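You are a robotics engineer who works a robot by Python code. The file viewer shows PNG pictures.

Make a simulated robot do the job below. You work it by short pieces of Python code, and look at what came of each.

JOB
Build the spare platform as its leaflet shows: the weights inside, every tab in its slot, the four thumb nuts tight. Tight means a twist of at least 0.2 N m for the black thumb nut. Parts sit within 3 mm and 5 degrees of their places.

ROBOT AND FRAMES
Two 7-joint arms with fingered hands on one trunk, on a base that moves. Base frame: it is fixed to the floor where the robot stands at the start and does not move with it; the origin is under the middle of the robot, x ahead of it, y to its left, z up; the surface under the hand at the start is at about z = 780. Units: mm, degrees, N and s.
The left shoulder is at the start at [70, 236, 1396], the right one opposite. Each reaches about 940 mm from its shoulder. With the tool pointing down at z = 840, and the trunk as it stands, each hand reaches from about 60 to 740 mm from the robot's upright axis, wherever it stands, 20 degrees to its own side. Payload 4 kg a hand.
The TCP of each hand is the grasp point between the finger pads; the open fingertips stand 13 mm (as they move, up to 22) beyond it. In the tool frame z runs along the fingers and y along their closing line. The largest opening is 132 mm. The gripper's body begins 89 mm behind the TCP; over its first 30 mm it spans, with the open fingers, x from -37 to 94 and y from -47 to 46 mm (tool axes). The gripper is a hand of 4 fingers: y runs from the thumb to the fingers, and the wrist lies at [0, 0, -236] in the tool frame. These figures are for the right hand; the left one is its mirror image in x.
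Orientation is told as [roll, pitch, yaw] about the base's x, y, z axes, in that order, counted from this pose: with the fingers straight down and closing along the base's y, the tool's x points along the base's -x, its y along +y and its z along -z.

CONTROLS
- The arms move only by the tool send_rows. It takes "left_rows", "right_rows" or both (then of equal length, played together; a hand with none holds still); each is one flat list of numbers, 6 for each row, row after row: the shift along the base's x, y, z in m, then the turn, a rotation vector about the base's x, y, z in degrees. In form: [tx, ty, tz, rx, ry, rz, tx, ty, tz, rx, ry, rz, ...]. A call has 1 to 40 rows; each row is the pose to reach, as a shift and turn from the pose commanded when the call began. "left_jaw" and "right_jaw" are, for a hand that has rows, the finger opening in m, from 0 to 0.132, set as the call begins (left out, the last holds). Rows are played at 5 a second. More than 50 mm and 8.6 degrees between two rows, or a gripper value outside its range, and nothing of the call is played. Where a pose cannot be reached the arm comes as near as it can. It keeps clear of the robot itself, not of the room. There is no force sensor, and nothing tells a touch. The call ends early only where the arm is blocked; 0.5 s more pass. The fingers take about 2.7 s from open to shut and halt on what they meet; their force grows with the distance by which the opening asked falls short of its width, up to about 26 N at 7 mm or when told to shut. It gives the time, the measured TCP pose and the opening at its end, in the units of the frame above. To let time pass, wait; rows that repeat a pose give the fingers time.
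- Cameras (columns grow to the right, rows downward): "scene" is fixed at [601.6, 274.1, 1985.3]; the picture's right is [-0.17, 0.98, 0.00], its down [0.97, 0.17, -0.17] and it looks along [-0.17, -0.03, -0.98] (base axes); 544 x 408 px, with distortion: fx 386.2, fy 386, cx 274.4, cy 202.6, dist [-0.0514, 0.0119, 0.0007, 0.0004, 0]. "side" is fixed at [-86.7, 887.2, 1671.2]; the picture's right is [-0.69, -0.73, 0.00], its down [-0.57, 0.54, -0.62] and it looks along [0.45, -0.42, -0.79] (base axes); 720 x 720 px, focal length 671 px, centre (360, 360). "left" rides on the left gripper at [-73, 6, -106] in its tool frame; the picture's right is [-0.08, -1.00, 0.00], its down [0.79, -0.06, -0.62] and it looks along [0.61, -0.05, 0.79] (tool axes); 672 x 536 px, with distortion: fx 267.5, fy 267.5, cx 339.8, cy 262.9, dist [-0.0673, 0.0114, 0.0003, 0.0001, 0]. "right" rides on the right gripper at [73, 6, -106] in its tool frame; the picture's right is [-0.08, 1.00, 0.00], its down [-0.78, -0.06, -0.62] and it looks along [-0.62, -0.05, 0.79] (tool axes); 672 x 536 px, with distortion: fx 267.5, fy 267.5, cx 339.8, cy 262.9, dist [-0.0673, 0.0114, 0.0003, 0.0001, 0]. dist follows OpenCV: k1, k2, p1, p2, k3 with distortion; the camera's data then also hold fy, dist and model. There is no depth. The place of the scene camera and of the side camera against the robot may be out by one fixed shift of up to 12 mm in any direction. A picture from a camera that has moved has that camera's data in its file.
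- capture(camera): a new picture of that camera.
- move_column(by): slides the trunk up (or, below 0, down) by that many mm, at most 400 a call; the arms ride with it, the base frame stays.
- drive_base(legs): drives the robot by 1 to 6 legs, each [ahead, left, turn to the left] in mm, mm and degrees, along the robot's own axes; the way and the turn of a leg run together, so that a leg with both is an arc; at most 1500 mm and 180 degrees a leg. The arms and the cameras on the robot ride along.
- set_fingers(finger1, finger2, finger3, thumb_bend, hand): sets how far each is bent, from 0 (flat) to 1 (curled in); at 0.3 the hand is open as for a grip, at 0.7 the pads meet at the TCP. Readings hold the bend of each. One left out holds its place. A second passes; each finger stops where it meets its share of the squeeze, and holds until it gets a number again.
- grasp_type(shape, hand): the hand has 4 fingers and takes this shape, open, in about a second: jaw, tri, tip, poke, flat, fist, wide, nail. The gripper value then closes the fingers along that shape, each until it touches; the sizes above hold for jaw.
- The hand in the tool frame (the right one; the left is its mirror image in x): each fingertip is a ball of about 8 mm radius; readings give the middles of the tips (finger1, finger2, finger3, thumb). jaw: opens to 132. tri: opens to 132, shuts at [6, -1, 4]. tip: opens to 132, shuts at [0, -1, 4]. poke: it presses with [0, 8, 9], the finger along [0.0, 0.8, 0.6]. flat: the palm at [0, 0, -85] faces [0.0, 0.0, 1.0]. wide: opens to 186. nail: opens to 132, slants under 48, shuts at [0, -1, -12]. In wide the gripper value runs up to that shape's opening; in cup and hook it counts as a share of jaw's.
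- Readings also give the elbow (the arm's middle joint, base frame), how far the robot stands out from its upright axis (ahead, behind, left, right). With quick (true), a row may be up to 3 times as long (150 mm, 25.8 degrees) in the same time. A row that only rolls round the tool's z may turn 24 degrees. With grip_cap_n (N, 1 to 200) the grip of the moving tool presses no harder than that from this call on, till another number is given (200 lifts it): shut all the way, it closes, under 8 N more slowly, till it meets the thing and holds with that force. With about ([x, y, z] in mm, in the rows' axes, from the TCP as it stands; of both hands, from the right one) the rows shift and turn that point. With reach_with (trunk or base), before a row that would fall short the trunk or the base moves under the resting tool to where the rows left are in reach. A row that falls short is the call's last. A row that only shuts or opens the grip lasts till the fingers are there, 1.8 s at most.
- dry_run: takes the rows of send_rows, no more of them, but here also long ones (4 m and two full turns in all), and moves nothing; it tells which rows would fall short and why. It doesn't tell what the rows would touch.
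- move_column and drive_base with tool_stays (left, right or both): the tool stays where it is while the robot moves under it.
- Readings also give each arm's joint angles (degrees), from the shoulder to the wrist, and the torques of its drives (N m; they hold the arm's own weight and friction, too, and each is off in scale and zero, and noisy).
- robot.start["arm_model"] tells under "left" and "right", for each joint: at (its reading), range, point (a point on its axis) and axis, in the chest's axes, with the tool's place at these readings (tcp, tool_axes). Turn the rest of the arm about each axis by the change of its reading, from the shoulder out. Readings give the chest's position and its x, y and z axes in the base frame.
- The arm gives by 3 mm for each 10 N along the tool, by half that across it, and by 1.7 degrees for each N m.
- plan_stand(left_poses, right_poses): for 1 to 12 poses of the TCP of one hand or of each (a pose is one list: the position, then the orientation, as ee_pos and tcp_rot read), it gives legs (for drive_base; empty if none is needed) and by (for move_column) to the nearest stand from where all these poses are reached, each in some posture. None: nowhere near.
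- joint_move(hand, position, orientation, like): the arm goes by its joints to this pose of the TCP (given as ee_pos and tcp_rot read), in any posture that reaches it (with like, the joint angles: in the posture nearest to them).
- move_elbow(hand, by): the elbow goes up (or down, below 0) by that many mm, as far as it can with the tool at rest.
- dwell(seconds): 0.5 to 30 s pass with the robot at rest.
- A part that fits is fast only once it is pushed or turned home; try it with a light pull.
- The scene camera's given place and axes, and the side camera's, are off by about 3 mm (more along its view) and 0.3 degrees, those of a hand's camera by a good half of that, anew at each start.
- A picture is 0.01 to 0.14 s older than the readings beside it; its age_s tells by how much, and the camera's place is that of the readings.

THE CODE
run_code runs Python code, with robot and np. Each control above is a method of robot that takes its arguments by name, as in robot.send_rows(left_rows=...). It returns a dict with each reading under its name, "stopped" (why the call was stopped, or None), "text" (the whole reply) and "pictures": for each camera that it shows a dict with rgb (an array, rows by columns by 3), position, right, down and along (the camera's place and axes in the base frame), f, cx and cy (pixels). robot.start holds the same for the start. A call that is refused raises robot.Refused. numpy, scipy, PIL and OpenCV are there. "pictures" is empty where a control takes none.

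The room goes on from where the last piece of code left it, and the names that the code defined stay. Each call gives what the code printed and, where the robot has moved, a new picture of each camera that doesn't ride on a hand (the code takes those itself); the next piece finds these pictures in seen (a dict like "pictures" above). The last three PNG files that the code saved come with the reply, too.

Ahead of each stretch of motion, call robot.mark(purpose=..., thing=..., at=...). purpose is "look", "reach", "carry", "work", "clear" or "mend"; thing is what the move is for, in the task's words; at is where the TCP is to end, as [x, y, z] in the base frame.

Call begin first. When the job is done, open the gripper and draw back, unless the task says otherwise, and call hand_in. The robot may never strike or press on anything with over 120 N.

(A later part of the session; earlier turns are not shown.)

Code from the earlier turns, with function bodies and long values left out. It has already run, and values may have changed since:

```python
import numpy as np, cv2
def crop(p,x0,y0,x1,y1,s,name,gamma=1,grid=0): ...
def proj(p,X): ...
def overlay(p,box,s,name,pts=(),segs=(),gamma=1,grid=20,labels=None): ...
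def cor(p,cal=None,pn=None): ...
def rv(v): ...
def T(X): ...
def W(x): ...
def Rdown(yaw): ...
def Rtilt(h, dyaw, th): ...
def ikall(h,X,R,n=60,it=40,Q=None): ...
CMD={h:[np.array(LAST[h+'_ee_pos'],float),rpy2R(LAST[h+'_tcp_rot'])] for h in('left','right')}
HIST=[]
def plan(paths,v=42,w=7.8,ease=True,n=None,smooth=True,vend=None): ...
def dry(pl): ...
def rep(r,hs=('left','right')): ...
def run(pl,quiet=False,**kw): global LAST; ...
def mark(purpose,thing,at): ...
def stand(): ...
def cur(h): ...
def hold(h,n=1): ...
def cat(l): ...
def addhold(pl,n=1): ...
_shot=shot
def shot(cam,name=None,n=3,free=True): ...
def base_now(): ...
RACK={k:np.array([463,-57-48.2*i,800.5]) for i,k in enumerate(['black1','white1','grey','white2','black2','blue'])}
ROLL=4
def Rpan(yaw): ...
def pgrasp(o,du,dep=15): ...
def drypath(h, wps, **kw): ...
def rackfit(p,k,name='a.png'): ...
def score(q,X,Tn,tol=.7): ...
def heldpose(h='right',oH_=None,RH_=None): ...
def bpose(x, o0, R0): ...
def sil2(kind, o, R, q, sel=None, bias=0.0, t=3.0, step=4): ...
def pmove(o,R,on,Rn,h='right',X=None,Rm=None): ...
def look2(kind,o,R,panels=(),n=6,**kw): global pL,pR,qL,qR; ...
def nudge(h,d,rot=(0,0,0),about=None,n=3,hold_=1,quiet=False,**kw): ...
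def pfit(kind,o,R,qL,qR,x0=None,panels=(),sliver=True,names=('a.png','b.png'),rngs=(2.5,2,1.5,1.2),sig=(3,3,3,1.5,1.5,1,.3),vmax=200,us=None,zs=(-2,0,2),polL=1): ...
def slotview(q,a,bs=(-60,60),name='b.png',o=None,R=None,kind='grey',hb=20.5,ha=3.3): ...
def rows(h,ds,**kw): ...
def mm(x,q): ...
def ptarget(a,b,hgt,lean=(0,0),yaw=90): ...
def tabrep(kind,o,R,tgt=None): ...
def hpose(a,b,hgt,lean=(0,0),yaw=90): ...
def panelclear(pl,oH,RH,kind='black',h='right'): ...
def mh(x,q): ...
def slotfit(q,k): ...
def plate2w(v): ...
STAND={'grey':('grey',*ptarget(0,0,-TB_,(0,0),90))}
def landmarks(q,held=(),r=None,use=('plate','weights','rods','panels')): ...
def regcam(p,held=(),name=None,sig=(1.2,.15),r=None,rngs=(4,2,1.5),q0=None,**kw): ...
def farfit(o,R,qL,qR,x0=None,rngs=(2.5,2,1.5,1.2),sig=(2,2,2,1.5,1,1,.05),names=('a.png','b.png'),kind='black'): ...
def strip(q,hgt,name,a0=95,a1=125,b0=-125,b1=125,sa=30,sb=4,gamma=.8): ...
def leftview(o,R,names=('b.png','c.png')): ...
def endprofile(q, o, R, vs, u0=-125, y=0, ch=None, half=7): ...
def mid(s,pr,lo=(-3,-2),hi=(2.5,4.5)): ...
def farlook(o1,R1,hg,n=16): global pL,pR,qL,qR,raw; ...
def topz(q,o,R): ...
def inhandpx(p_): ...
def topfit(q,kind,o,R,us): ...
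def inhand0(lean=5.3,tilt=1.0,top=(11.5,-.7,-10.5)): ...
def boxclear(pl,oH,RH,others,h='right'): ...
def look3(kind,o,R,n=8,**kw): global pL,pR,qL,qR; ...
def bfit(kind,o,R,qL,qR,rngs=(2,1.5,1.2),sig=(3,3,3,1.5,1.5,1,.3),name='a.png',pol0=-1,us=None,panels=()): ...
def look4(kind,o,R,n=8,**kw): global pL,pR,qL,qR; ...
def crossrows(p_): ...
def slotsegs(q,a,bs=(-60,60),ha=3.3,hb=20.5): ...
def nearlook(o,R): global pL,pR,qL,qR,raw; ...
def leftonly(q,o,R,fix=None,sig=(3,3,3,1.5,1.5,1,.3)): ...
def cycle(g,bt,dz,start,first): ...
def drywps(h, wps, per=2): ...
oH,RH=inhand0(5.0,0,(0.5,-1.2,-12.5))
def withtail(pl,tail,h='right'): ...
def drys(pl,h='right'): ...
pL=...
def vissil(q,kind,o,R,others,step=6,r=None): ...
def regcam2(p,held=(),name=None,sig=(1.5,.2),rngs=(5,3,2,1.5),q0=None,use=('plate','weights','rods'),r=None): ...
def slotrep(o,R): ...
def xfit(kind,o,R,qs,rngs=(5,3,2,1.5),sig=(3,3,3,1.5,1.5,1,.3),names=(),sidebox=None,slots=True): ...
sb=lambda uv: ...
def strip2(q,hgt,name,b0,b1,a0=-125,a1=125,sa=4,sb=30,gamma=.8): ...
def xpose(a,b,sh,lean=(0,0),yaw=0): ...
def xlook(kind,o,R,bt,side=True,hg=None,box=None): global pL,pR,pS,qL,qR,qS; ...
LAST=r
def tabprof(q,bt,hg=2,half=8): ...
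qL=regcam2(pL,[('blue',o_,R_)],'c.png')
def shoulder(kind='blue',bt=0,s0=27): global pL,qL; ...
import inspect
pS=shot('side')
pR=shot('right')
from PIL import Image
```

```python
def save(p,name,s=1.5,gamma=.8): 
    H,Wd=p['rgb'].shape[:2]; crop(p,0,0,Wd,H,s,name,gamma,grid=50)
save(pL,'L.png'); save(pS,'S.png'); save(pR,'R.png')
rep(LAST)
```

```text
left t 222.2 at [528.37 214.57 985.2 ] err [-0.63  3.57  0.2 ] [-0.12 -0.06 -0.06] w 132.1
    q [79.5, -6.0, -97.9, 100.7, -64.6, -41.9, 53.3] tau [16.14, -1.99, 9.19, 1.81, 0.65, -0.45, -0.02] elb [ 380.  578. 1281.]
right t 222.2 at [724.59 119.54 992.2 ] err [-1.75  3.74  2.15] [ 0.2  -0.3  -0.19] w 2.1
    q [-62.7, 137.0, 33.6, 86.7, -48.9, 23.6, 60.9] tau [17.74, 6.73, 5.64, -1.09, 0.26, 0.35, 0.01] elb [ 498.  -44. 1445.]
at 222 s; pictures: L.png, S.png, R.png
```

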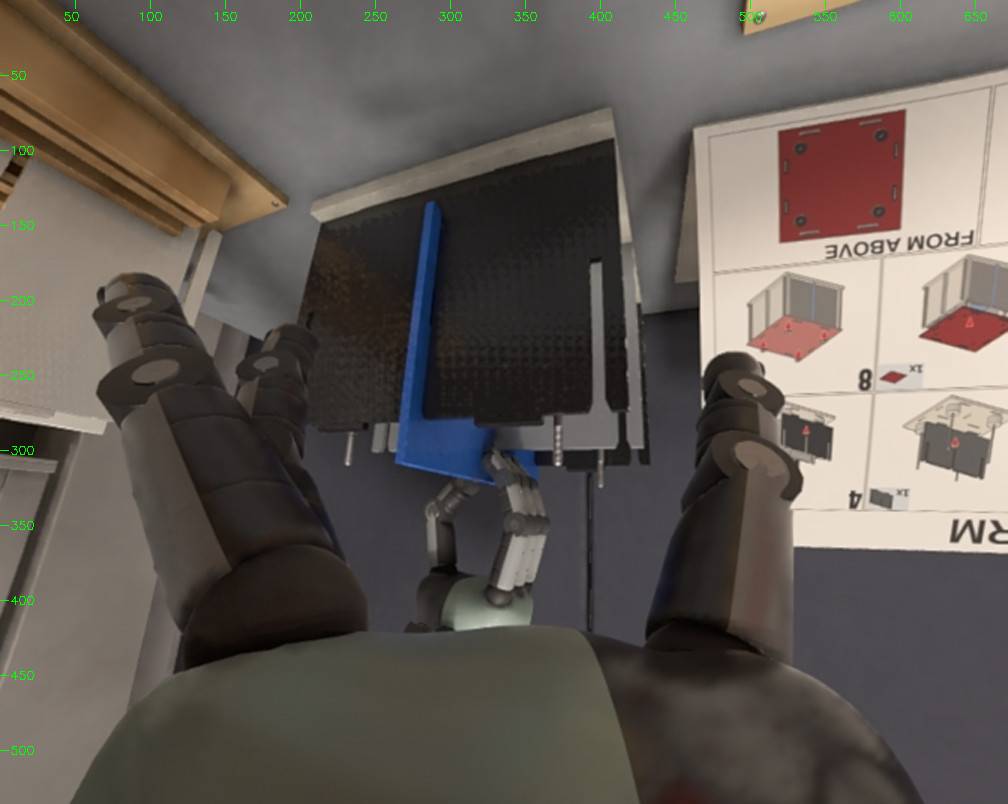

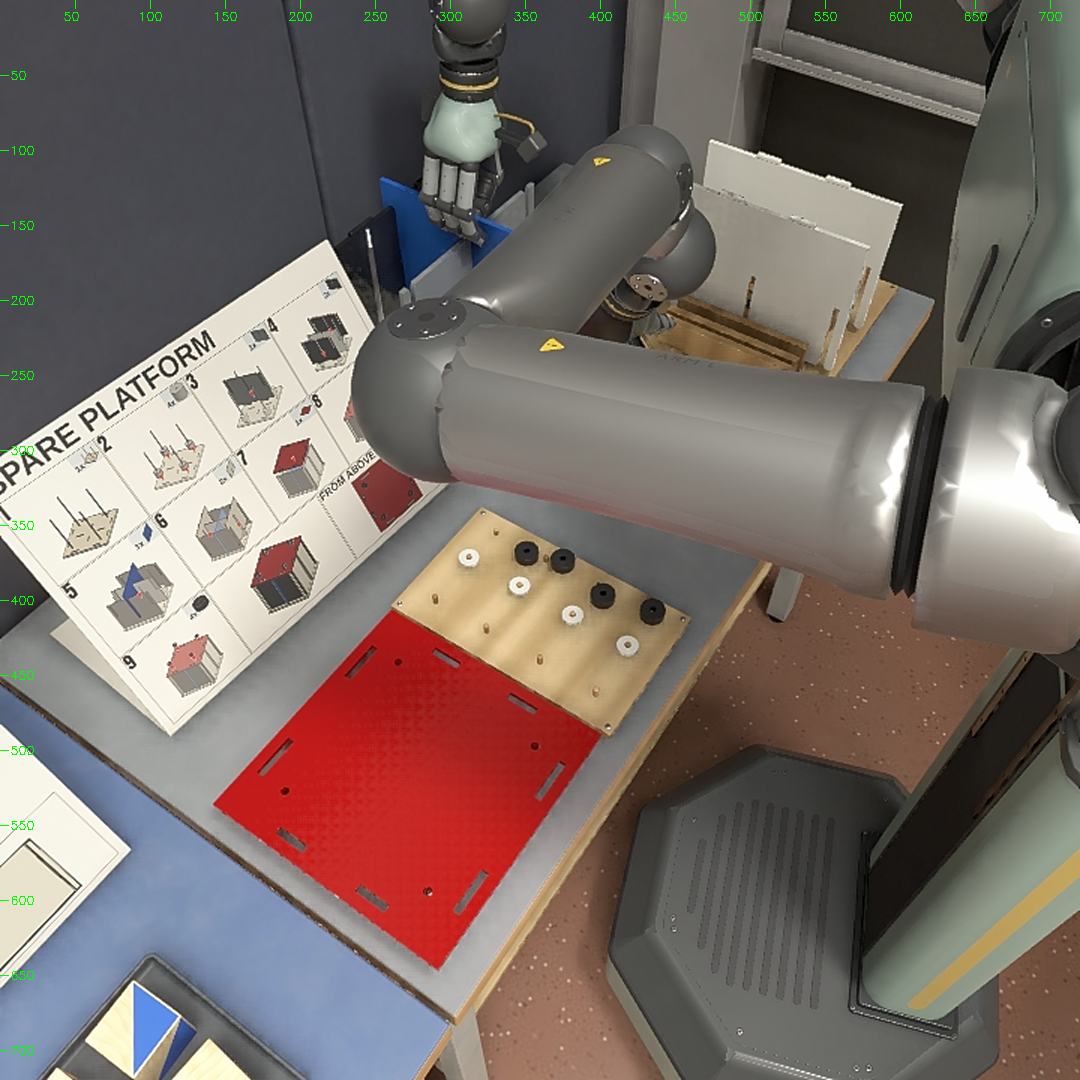

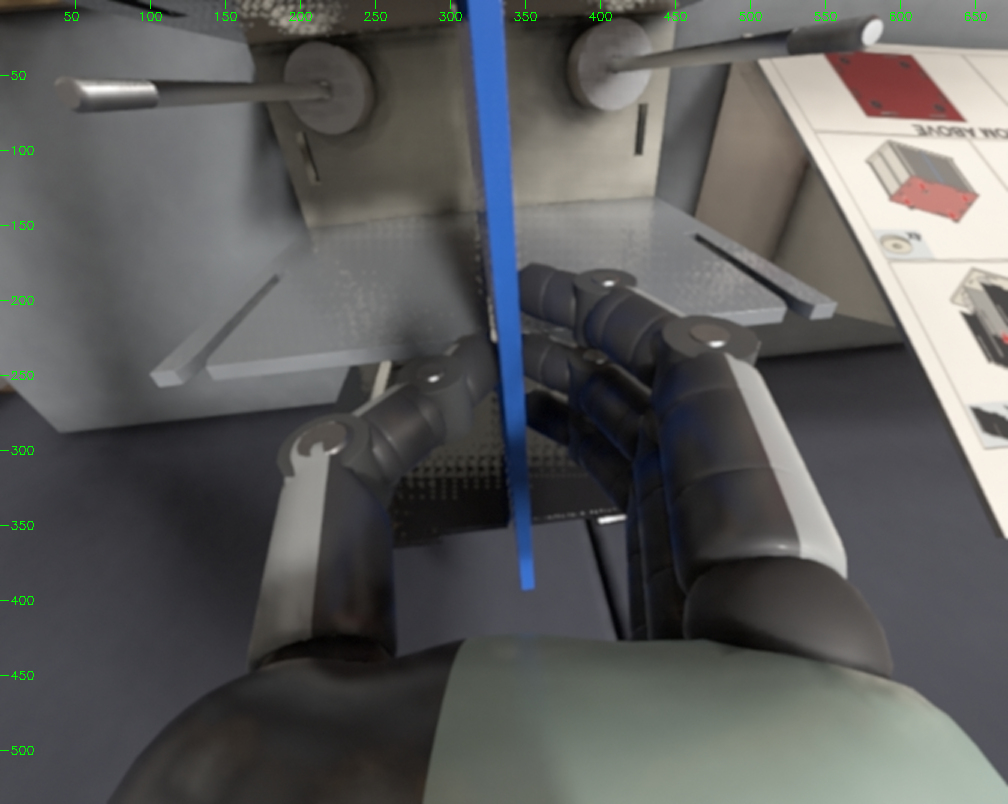

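```python
print(np.round(T(np.array(LAST['right_fingertips'])),1) if np.abs(np.array(LAST['right_fingertips'])).max()>300 else LAST['right_fingertips'])
mark('carry','blue panel',cur('right'))
r=run(hold('right',3),right_jaw=0.006)
print(r['right_fingertips'])
print(shoulder())
```

```text
[[22.9, 9.4, 4.8], [0.3, 7.3, 6.4], [-22.6, 8.4, 6.2], [0.0, -12.5, 3.4]]
right t 223.5 at [725.42 119.14 992.8 ] err [-0.92  3.35  2.75] [ 0.2  -0.3  -0.19] w 6.5
    q [-62.9, 137.1, 33.6, 86.5, -48.8, 23.6, 60.9] tau [17.29, 6.94, 5.82, -0.82, 0.25, 0.2, 0.06] elb [ 499.  -44. 1445.]
[[22.8, 11.2, 5.2], [0.2, 9.3, 6.2], [-22.7, 10.0, 5.9], [-0.1, -12.7, 3.1]]
(np.float64(136.0), np.float64(0.0))
at 224 s; pictures: scene, side
```

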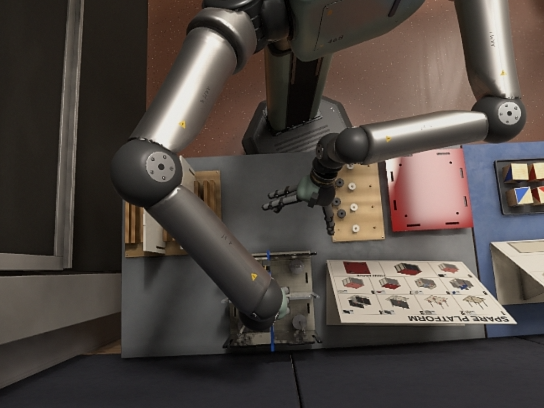

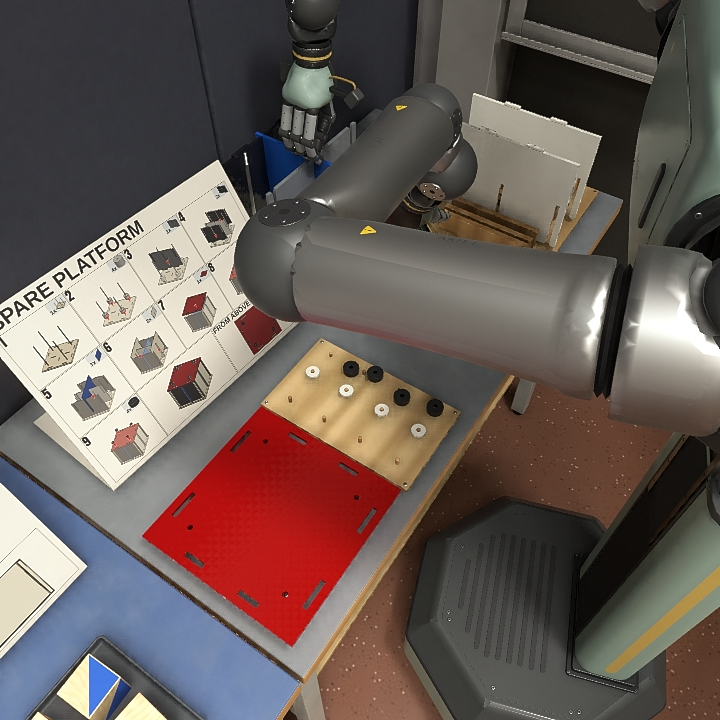

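```python
pL=shot('left',None,8); pR=shot('right',None,6)
q=dict(qL); q['rgb']=pL['rgb']
o,R=xpose(0,0,0); us=np.linspace(-125,125,30); X=o+np.c_[us,0*us-3,0*us+182]@R.T
X2=o+np.array([[-125,y,z] for y in(-3,3) for z in np.linspace(0,182,10)])@R.T
overlay(pL,(190,60,450,340),4,'L.png',pts=proj(q,np.vstack([X,X2])),gamma=.6)
crop(pL,240,100,340,320,5,'L2.png',.6)
save(pR,'R.png')
```

```text
at 224 s; pictures: L.png, L2.png, R.png
```

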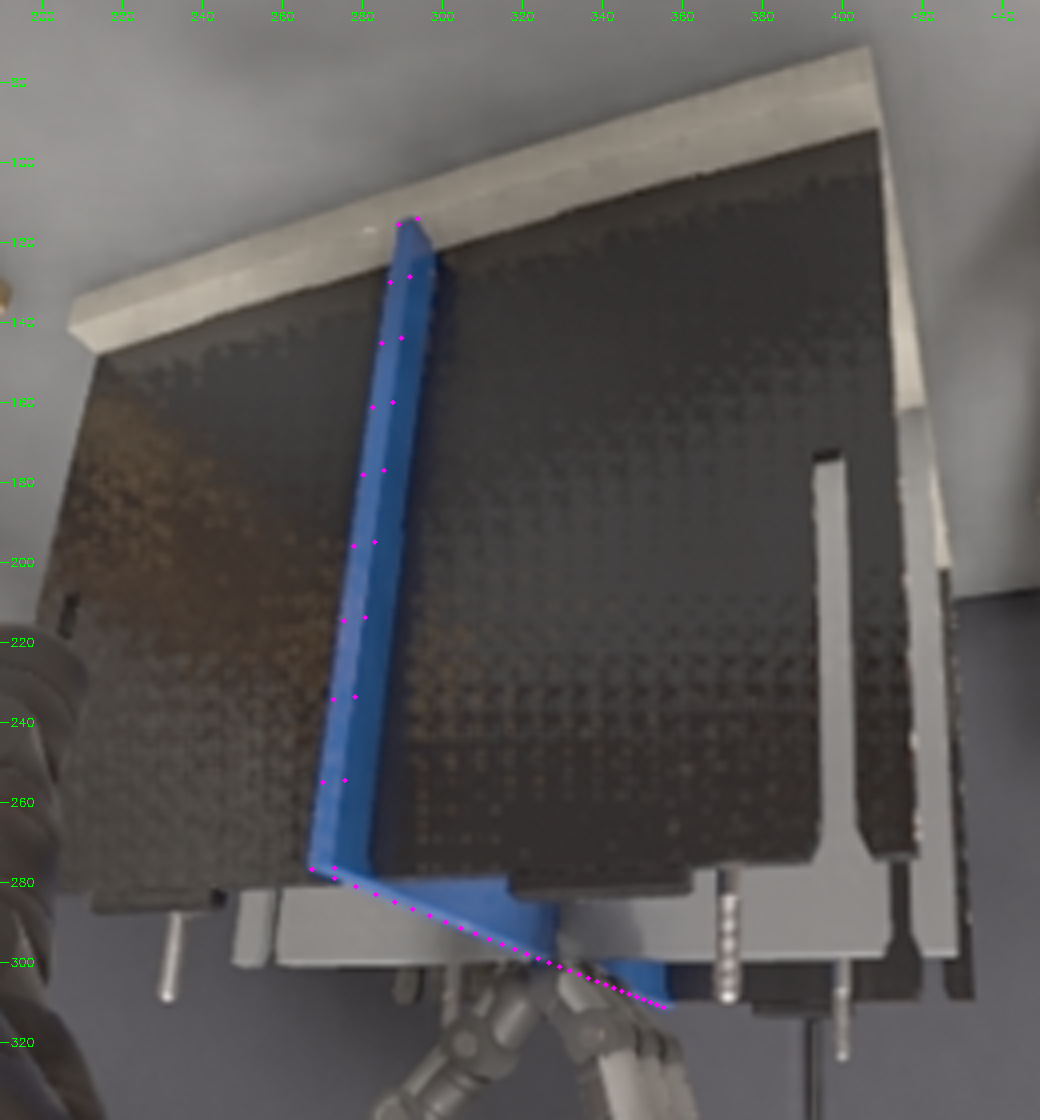

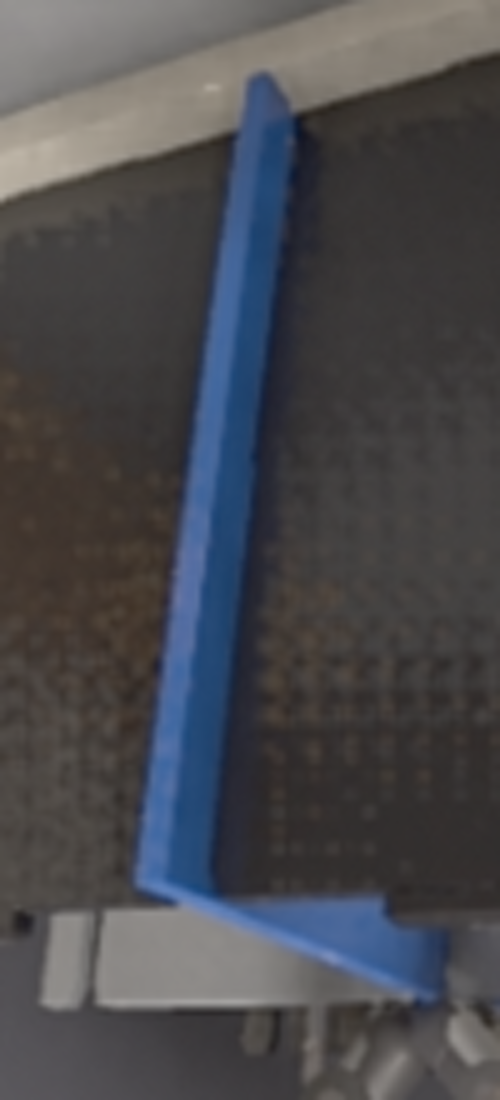

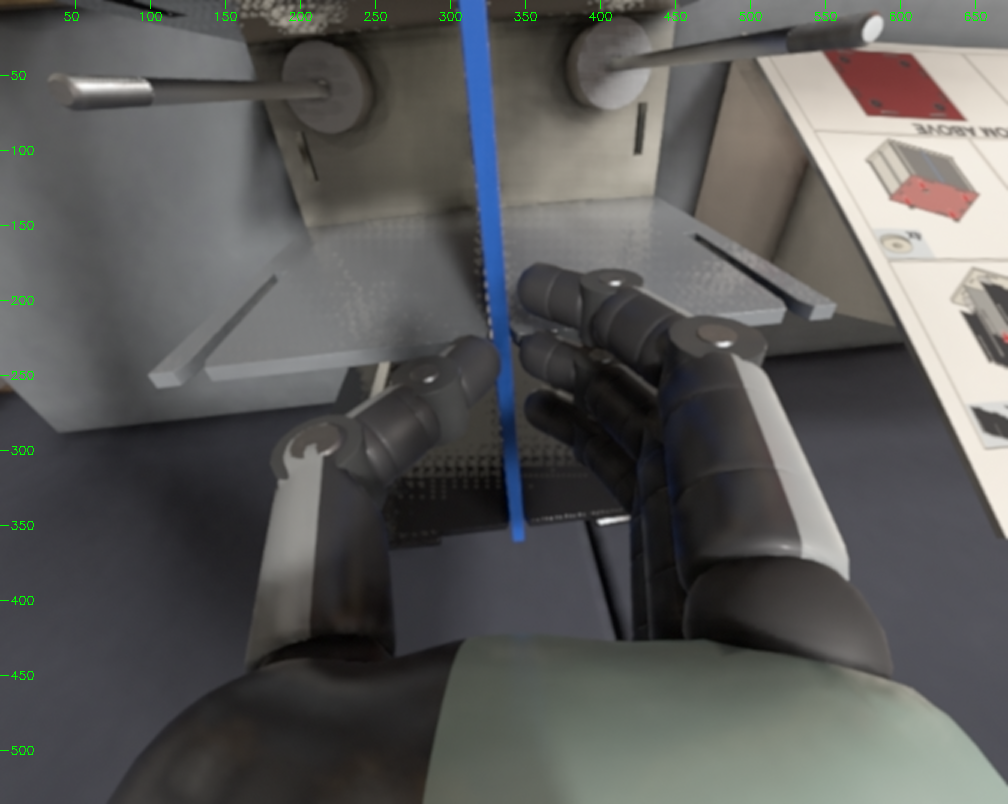

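```python
STAND['blue']=('blue',*xpose(0,0,0))
print(RACK, pgrasp(RACK['white1'],0,17), ROLL, oH, RH)
print(robot.start['arm_model']['right'])
print(LAST.keys())
```

```text
{'black1': array([463. , -57. , 800.5]), 'white1': array([ 463. , -105.2,  800.5]), 'grey': array([ 463. , -153.4,  800.5]), 'white2': array([ 463. , -201.6,  800.5]), 'black2': array([ 463. , -249.8,  800.5]), 'blue': array([ 463. , -298. ,  800.5])} [ 463.   -104.02  970.09] 4 [  0.5  -17.06 168.81] [[-1.    0.    0.  ]
 [ 0.    1.    0.09]
 [ 0.    0.09 -1.  ]]
{'at': [117.99, -2.01, -112.5, 92.39, -65.3, 26.91, 94.72], 'range': [[-66.0, 170.0], [-23.0, 147.0], [-147.0, 147.0], [2.0, 144.0], [-84.0, 84.0], [-115.0, 115.0], [-172.0, 172.0]], 'point': [[66.2, -165.2, 0.1], [66.2, -238.5, 0.0], [158.1, -234.9, 49.1], [377.1, -197.7, 152.7], [437.2, 62.9, 63.4], [472.9, 66.0, -6.4], [473.1, 66.1, -61.4]], 'axis': [[0.0, -1.0, -0.0021], [0.4718, 0.0019, -0.8817], [0.8812, 0.034, 0.4716], [-0.4477, 0.3808, 0.8091], [0.8867, 0.0725, 0.4565], [-0.0824, 0.9966, 0.0019], [0.0042, 0.0022, -1.0]], 'slides': [False, False, False, False, False, False, False], 'tcp': [473.9, 66.5, -242.8], 'tool_axes': [[-1.0, 0.0, -0.0042], [-0.0001, 1.0, 0.0022], [0.0042, 0.0022, -1.0]]}
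dict_keys(['stopped', 'text', 'time', 'left_ee_pos', 'left_tcp_rot', 'left_gripper_width', 'left_shape', 'left_bend', 'left_fingertips', 'left_joint angles', 'left_joint torques', 'left_elbow', 'right_ee_pos', 'right_tcp_rot', 'right_gripper_width', 'right_shape', 'right_bend', 'right_fingertips', 'right_joint angles', 'right_joint torques', 'right_elbow', "right joints allow a turn about the tool's z of", 'trunk travel left (down, up)', 'robot x, y, heading', 'stands out', 'chest position', 'chest axes', 'pictures'])
at 224 s; pictures: none, as the robot has not moved
```

```python
for i,(r,c) in enumerate(HIST[-48:]):
    if 'right_joint angles' in r:
        print(i,r['time'],np.round(T(r['right_ee_pos'])),np.round(r['right_tcp_rot']),np.round(r['right_joint angles']),np.round(T(r['right_elbow'])),round(r['chest position'][2]),r['right_gripper_width'])
print(LAST['trunk travel left (down, up)'], LAST['stands out'], base_now())
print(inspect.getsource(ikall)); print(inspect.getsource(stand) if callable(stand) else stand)
```

```text
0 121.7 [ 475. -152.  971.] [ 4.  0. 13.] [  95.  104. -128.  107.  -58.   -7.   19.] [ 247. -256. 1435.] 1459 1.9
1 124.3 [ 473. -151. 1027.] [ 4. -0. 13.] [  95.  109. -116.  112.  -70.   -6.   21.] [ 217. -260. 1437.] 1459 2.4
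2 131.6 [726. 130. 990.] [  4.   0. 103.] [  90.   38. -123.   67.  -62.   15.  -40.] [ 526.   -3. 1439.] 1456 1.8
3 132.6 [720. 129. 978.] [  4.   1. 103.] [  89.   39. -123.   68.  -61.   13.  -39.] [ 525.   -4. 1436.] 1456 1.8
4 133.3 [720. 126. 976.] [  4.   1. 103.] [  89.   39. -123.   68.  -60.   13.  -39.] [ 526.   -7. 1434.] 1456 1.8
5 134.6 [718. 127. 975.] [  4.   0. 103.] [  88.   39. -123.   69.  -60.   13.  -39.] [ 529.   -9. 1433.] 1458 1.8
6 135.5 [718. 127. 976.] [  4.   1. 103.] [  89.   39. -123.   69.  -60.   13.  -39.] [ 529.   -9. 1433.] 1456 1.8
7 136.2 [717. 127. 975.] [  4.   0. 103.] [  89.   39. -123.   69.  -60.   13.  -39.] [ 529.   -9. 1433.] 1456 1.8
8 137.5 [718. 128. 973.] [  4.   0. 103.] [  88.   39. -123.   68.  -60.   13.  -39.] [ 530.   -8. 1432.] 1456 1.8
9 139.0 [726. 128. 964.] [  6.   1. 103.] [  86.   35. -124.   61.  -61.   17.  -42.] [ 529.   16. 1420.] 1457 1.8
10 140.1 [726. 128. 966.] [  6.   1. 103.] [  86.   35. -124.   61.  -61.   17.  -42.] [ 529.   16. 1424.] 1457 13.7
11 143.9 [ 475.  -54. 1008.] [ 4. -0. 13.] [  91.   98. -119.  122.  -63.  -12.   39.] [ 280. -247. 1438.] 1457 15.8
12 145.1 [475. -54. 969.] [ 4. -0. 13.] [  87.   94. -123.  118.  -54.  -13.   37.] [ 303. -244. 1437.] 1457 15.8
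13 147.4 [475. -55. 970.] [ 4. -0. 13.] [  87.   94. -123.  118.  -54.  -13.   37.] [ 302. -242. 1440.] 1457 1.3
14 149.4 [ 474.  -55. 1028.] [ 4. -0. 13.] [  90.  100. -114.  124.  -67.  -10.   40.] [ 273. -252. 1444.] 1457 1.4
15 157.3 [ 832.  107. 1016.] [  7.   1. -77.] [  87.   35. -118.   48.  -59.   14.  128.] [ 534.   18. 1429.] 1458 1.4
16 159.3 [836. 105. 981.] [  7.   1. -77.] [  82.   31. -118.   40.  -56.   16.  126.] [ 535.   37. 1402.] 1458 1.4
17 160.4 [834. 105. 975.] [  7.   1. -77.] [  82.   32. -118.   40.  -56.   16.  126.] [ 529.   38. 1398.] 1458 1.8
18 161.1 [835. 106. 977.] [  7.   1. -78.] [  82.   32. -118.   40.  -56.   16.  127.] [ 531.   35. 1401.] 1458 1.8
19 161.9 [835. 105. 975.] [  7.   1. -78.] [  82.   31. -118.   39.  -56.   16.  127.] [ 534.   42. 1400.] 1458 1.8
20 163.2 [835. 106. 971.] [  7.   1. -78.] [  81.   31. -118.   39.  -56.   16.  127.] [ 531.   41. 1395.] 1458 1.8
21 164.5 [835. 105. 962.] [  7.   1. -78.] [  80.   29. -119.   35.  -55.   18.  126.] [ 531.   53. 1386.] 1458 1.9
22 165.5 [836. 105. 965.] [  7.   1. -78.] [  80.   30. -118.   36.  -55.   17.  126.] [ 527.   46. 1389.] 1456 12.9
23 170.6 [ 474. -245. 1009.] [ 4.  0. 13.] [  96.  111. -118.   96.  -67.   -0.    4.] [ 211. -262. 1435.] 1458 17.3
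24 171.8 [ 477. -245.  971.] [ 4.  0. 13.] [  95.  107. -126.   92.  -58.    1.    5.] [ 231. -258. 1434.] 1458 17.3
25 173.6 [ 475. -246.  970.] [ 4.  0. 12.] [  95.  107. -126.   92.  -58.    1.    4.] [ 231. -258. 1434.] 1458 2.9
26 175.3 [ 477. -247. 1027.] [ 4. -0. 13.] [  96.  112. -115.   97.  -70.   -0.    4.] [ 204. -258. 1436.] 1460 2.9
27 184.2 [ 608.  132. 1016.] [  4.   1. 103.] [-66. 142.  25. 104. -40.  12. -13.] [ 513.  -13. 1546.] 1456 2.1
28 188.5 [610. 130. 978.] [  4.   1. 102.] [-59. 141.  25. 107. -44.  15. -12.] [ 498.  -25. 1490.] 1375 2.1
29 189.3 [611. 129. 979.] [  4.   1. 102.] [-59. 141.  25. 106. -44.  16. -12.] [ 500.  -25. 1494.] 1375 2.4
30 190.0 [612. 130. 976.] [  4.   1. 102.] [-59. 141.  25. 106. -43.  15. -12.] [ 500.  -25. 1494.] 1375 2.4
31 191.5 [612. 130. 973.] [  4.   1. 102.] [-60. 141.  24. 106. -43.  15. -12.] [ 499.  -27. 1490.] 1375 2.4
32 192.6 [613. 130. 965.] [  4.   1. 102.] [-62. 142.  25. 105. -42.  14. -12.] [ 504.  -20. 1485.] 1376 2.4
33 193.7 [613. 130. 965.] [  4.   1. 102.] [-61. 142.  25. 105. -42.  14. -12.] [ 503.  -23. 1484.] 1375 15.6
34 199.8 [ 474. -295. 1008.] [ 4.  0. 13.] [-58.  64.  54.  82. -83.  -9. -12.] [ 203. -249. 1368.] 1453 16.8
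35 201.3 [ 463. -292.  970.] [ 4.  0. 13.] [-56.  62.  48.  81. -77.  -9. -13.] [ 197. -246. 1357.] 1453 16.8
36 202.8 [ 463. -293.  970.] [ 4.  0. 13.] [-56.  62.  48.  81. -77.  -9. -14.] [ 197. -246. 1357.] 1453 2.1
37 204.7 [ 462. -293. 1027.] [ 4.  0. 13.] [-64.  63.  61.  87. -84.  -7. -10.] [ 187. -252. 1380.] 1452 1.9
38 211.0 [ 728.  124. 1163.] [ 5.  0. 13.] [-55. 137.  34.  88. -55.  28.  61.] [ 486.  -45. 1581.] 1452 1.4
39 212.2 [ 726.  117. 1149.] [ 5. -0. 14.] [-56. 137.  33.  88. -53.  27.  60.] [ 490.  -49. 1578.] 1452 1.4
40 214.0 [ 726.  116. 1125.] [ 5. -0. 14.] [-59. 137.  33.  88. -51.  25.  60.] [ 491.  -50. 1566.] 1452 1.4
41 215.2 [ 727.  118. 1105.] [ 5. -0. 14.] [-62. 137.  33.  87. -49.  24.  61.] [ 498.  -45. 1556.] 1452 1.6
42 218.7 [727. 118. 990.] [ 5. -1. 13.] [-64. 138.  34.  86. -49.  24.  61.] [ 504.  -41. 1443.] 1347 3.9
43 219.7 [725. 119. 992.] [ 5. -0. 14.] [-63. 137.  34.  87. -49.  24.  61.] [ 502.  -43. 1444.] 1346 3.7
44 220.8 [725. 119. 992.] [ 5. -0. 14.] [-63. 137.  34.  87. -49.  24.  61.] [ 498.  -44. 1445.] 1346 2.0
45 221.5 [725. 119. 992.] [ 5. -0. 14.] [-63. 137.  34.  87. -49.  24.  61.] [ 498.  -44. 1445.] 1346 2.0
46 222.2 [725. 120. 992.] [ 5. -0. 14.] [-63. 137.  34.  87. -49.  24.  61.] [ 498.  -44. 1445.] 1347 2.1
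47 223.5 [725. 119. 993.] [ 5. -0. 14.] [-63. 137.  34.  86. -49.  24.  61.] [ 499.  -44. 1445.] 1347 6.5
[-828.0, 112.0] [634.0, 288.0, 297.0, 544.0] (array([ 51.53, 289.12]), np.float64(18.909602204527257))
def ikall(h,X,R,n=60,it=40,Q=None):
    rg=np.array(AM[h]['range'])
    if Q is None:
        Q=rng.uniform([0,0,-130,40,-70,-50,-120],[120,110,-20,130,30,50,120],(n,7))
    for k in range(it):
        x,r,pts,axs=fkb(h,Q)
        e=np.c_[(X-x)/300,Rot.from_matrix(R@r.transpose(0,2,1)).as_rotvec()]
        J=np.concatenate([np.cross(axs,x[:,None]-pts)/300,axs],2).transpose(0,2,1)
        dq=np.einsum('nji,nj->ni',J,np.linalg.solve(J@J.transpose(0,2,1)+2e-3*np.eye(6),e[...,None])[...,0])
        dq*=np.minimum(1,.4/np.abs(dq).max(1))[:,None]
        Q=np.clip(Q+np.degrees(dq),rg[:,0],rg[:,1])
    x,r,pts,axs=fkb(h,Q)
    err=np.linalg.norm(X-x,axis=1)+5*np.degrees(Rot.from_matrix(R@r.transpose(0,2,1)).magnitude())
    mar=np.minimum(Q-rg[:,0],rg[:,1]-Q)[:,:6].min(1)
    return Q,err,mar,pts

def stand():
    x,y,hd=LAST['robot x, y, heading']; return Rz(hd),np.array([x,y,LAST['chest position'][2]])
at 224 s; pictures: none, as the robot has not moved
```

```python
g=pgrasp(RACK['white1']+[0,1,0],11.5,17); print(g)
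c=cur('right'); Rp0=Rpan(0)
def probe(dz): return [(np.array(x,float)-[0,0,dz],Rp0) for x in [g,g+[0,0,56],(600,-104,1040),(726,-104,1070),(726,227,1070),(726,227,990)]]
for dz in (0,50,112):
  for zt in (1045,1080,1130,1170):
    go=[(c+[0,0,30],Rp0),((690,70,zt-5),None),((590,-70,zt),None),((490,-102,min(zt,1060)),None),(g+[0,0,38],None)]
    # dz: how far the trunk is raised for the release lift; in the dry run the targets are lowered instead
    go=[(np.array(x,float)-[0,0,dz if i else min(dz,30)],R) for i,(x,R) in enumerate(go)]
    pl=plan({'right':go})
    tail=[(g-[0,0,dz],Rp0)]+probe(112)[1:] if dz==112 else [(g-[0,0,dz],Rp0),(np.array([600,-104,970.])-[0,0,dz],Rp0)]+probe(112)[3:]
    print(dz,zt,len(pl['right'][0]),drys(pl)[:90],'|',drys(withtail(pl,tail)))
```

```text
[ 474.5  -103.02  970.09]
0 1045 12 every row is in reach | every row is in reach
0 1080 13 every row is in reach | every row is in reach
0 1130 15 every row is in reach | every row is in reach
0 1170 16 every row is in reach | every row is in reach
50 1045 12 every row is in reach | every row is in reach
50 1080 12 every row is in reach | every row is in reach
50 1130 14 every row is in reach | every row is in reach
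50 1170 15 every row is in reach | every row is in reach
112 1045 12 every row is in reach | every row is in reach
112 1080 12 every row is in reach | every row is in reach
112 1130 13 every row is in reach | every row is in reach
112 1170 14 every row is in reach | every row is in reach
at 224 s; pictures: scene, side
```

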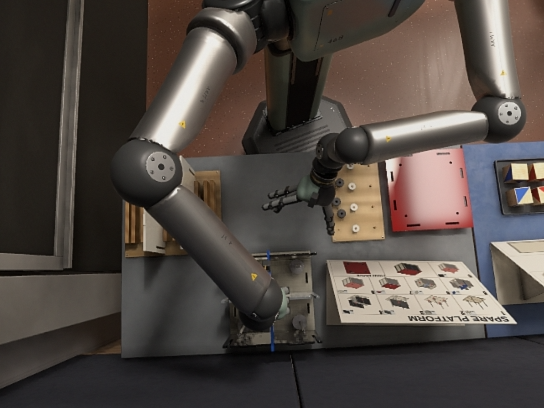

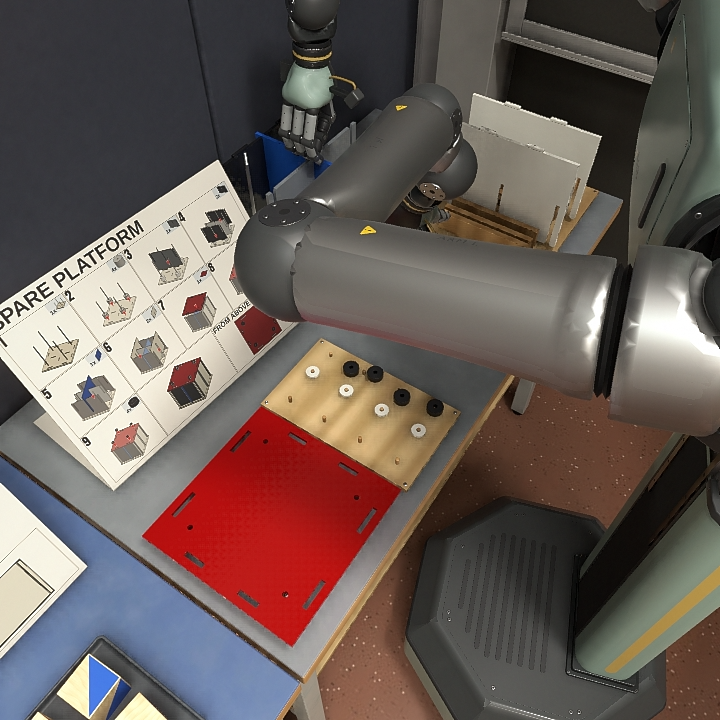

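```python
print('control',drywps('right',[((726,116,1030),Rp0),((726,227,1030),Rp0),((726,227,878),Rp0)]))
g=pgrasp(RACK['white1']+[0,1,0],0,17); print(g)
for dz in (0,50,112):
  for zt in (1045,):
    go=[(c+[0,0,30],Rp0),((690,70,zt-5),None),((590,-70,zt),None),((482,-101,1030),None),(g+[0,0,38],None)]
    go=[(np.array(x,float)-[0,0,dz if i else min(dz,30)],R) for i,(x,R) in enumerate(go)]
    pl=plan({'right':go})
    D=np.array([0,0,112.])
    for bt in(7,227):
        tail=[(g-[0,0,dz],Rp0),(g+[0,0,max(56,112-dz)]-D,Rp0)]+[(np.array(x,float)-D,Rp0) for x in[(600,-104,1085),(716,-104,1120),(730,-60,1193),(726,bt,1197),(726,bt,1160),(726,bt,990)]]
        print(dz,zt,bt,drys(withtail(pl,tail)))
    print('   probe',drys(withtail(pl,tail[:-3]+[(np.array(x,float)-D,Rp0) for x in[(726,7,1197),(726,7,990),(726,7,1040),(600,-100,1040),(463,-200,1010),(463,-200,970),(463,-200,1026),(690,-200,1070),(740,-150,1110),(730,-60,1193),(726,227,1197),(726,227,990)]])))
```

```text
control right hand would fall short: row 4, 5, 6 (row 4: joint 1, 2 at its end (1 is at the shoulder); short by 9.0 mm and 0.0 degrees; another posture of the arm reaches the last pose; with reach_with the ro  first at [ 726.  227. 1030.]
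[ 463.   -103.02  970.09]
0 1045 7 every row is in reach
0 1045 227 every row is in reach
   probe every row is in reach
50 1045 7 every row is in reach
50 1045 227 every row is in reach
   probe every row is in reach
112 1045 7 right hand would fall short: row 20 (row 20: joint 1, 2 at its end (1 is at the shoulder); short by 23.0 mm and 0.0 degr  first at [726.   7. 878.]
112 1045 227 right hand would fall short: row 20 (row 20: joint 1, 2 at its end (1 is at the shoulder); short by 161.0 mm and 0.0 deg  first at [726. 227. 878.]
   probe right hand would fall short: row 19, 29 (row 19: joint 1, 2 at its end (1 is at the shoulder); short by 24.0 mm and 0.0   first at [726.   7. 878.]
at 224 s; pictures: scene, side
```

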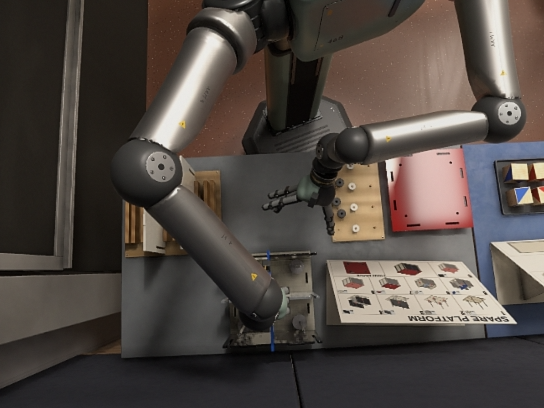

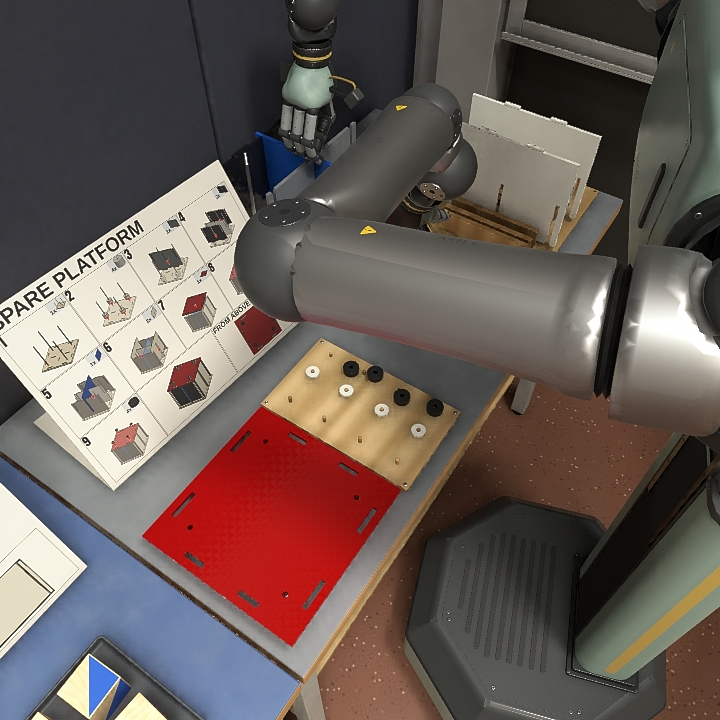

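```python
go=[(c+[0,0,30],Rp0),((690,70,1040),None),((590,-70,1045),None),((482,-101,1030),None),(g+[0,0,38],None)]
pl=addhold(plan({'right':go}),1)
D=np.array([0,0,112.])
tail=[(g,Rp0)]+[(np.array(x,float)-D,Rp0) for x in[(600,-104,1085),(716,-104,1120),(730,-60,1193),(726,227,1197),(726,227,990)]]
print(drys(withtail(pl,tail)))
mark('reach','white panel',g)
r=run(pl,right_jaw=0.016,grip_cap_n=200)
pR=shot('right',None,6); x=rackfit(pR,'white1')
```

```text
every row is in reach
right t 227.4 at [ 461.65  -98.94 1006.4 ] err [-1.35  4.08 -1.69] [-0.  -0.2 -0. ] w 16.5
    q [25.3, 118.7, -55.2, 129.9, -50.8, 6.9, 41.0] tau [3.47, 16.16, 5.76, 0.36, 0.13, 0.1, 0.01] elb [ 250. -226. 1488.]
rack fit [1.53 0.06 2.97] 338.12430623185867
at 227 s; pictures: scene, side, a.png
```

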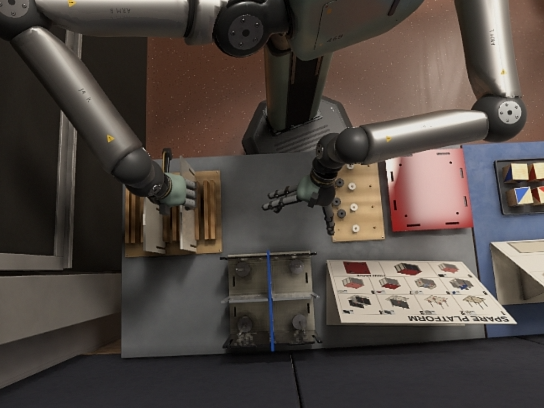

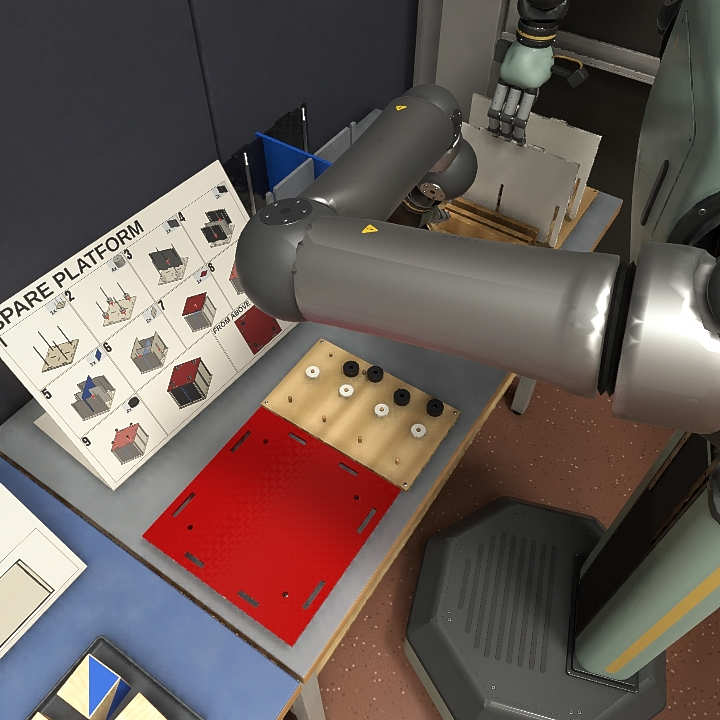

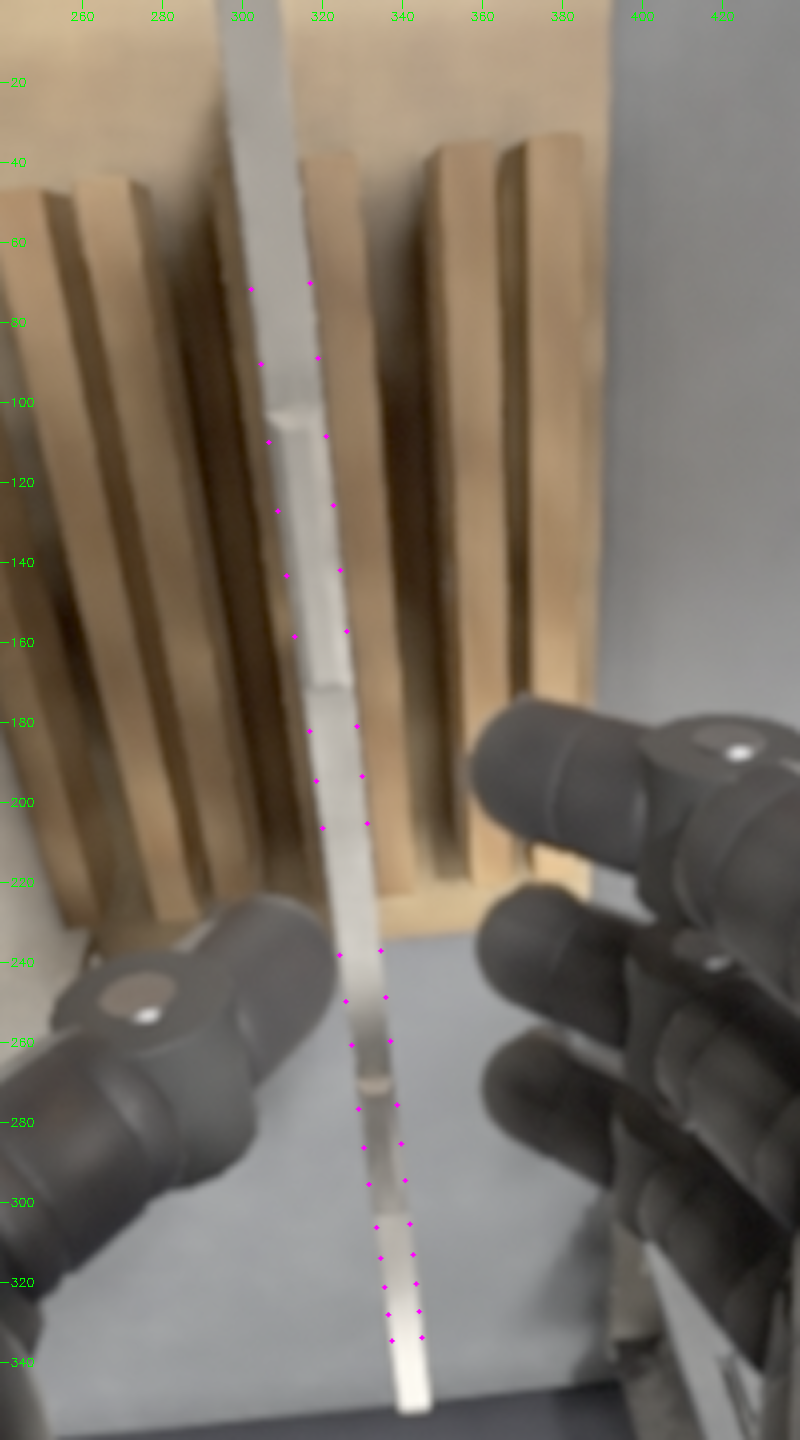

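```python
g1=g+[0.5,-2.6,0.7]
pl=addhold(plan({'right':[(g1+[0,0,24],None),(g1,None)]},v=16,n=4),1)
r=run(pl)
pR=shot('right',None,6); x=rackfit(pR,'white1')
```

```text
right t 228.5 at [ 461.33 -102.15  970.  ] err [-2.17  3.47 -0.79] [ 0.  -0.1  0.1] w 16.5
    q [23.1, 114.3, -58.7, 127.0, -47.8, 2.6, 38.9] tau [4.12, 17.74, 5.84, 0.98, 0.04, 0.03, 0.06] elb [ 269. -231. 1469.]
rack fit [1.2  0.06 2.99] 356.65164317406783
at 229 s; pictures: scene, side, a.png
```

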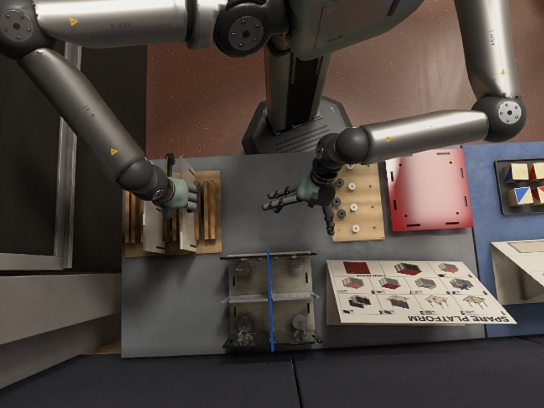

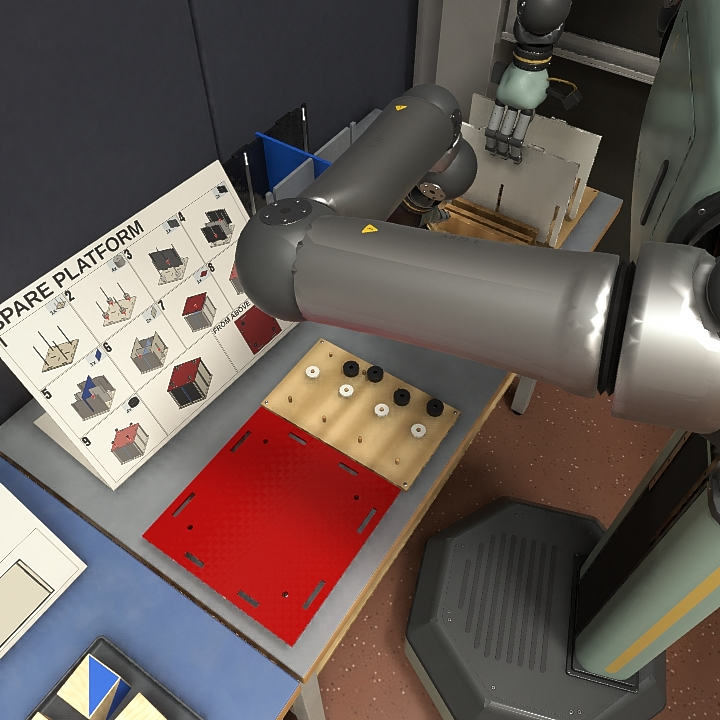

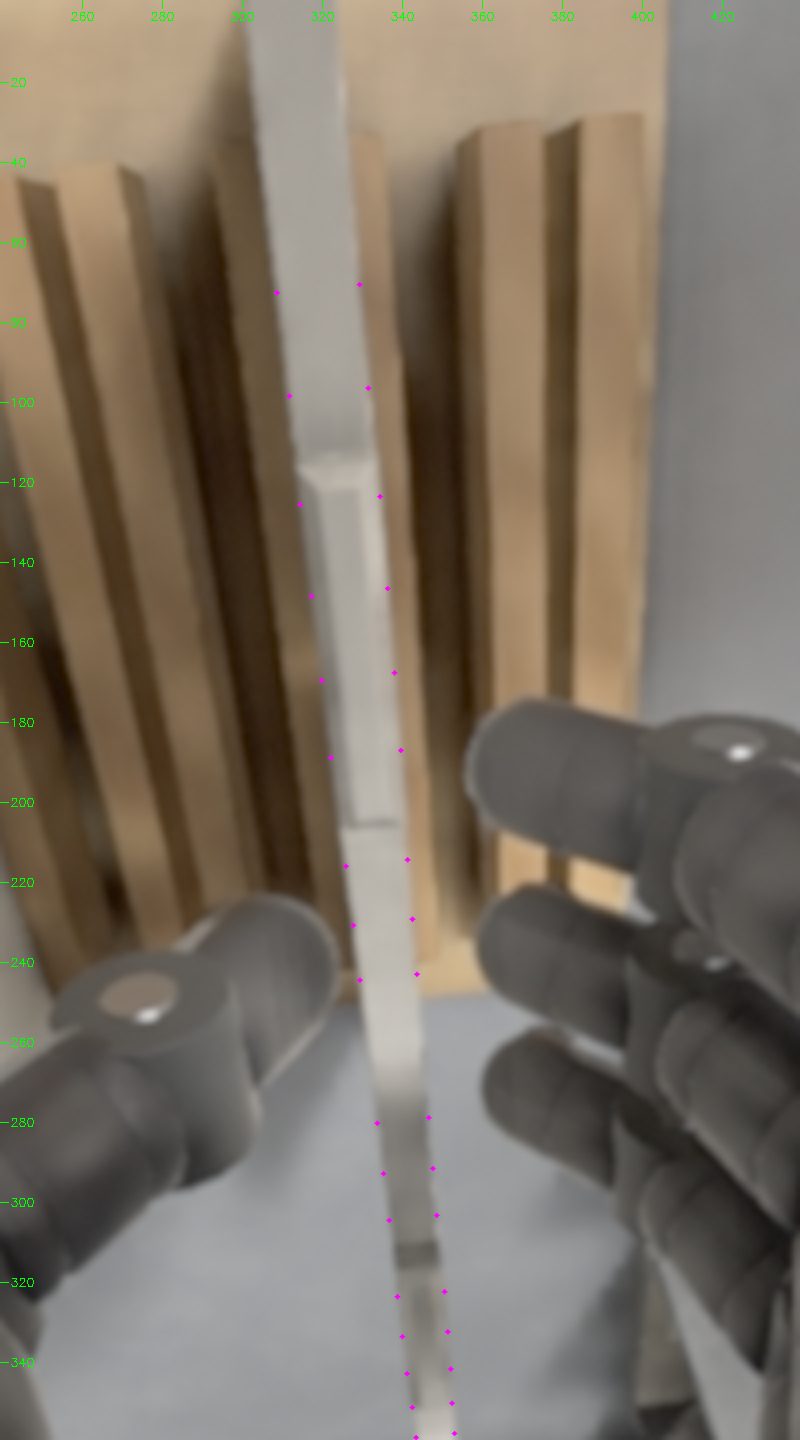

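```python
r=rows('right',[(0,-.4,0),(0,-.8,0),(0,-.8,0),(0,-.8,0)],right_jaw=0.0)
print(r['right_fingertips'])
if r['right_gripper_width']>0.8:
    xt,_=hpose(0,-110,15,(0,0),0)
    mark('carry','white panel',xt)
    z0=LAST['chest position'][2]; zl0={h:LAST[h+'_ee_pos'][2] for h in CMD}
    r=robot.move_column(by=110); LAST=r
    print(r['text'][:300])
    for h in CMD: CMD[h][0]=CMD[h][0]+[0,0,110]
    HIST.append((r,{h:[CMD[h][0].copy(),CMD[h][1].copy()] for h in CMD})); rep(r); print(r['chest position'])
    pR=shot('right',None,6); pL=shot('left',None,6); save(pR,'R.png'); save(pL,'L.png')
```

```text
right t 230.3 at [ 461.16 -102.93  968.6 ] err [-2.34  3.49 -2.19] [ 0.  -0.1  0.1] w 3.2
    q [23.1, 114.3, -58.8, 126.9, -47.6, 2.6, 38.8] tau [5.14, 18.21, 5.53, 1.55, 0.09, 0.16, 0.07] elb [ 269. -231. 1469.]
[[23.3, 6.9, 5.0], [-0.3, 6.9, 4.5], [-22.3, 7.1, 5.1], [-0.1, -11.1, 3.5]]
time: 232.2
left_ee_pos: [468.2, 324.3, 1094.8]
left_tcp_rot: [0.1, 35.1, 167.8]
left_gripper_width: 132.1
left_shape: tip
left_bend: [0.01, 0.3, 0.01, 0.25]
left_fingertips: [[-23.2, 102.9, -11.5], [0.6, 73.2, 4.1], [22.8, 102.6, -13.3], [-0.3, -76.0, 4.3]]
left_joint angles: [79.2, -5.8, -97.9, 10
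left t 232.2 at [ 528.41  212.51 1094.8 ] err [-0.59  1.51 -0.2 ] [-0.12 -0.06 -0.06] w 132.1
    q [79.2, -5.8, -97.9, 100.7, -64.4, -42.0, 52.9] tau [16.61, -1.44, 9.25, 2.15, 0.57, -0.35, 0.01] elb [ 378.  582. 1391.]
right t 232.2 at [ 462.69 -104.3  1079.8 ] err [-0.81  2.12 -0.99] [ 0.  -0.1  0.1] w 3.2
    q [23.5, 114.7, -58.8, 127.2, -48.0, 2.9, 38.9] tau [5.23, 17.94, 6.48, 1.31, -0.01, 0.22, 0.03] elb [ 264. -233. 1573.]
[-11.0, 289.8, 1456.3]
at 232 s; pictures: scene, side, R.png, L.png
```

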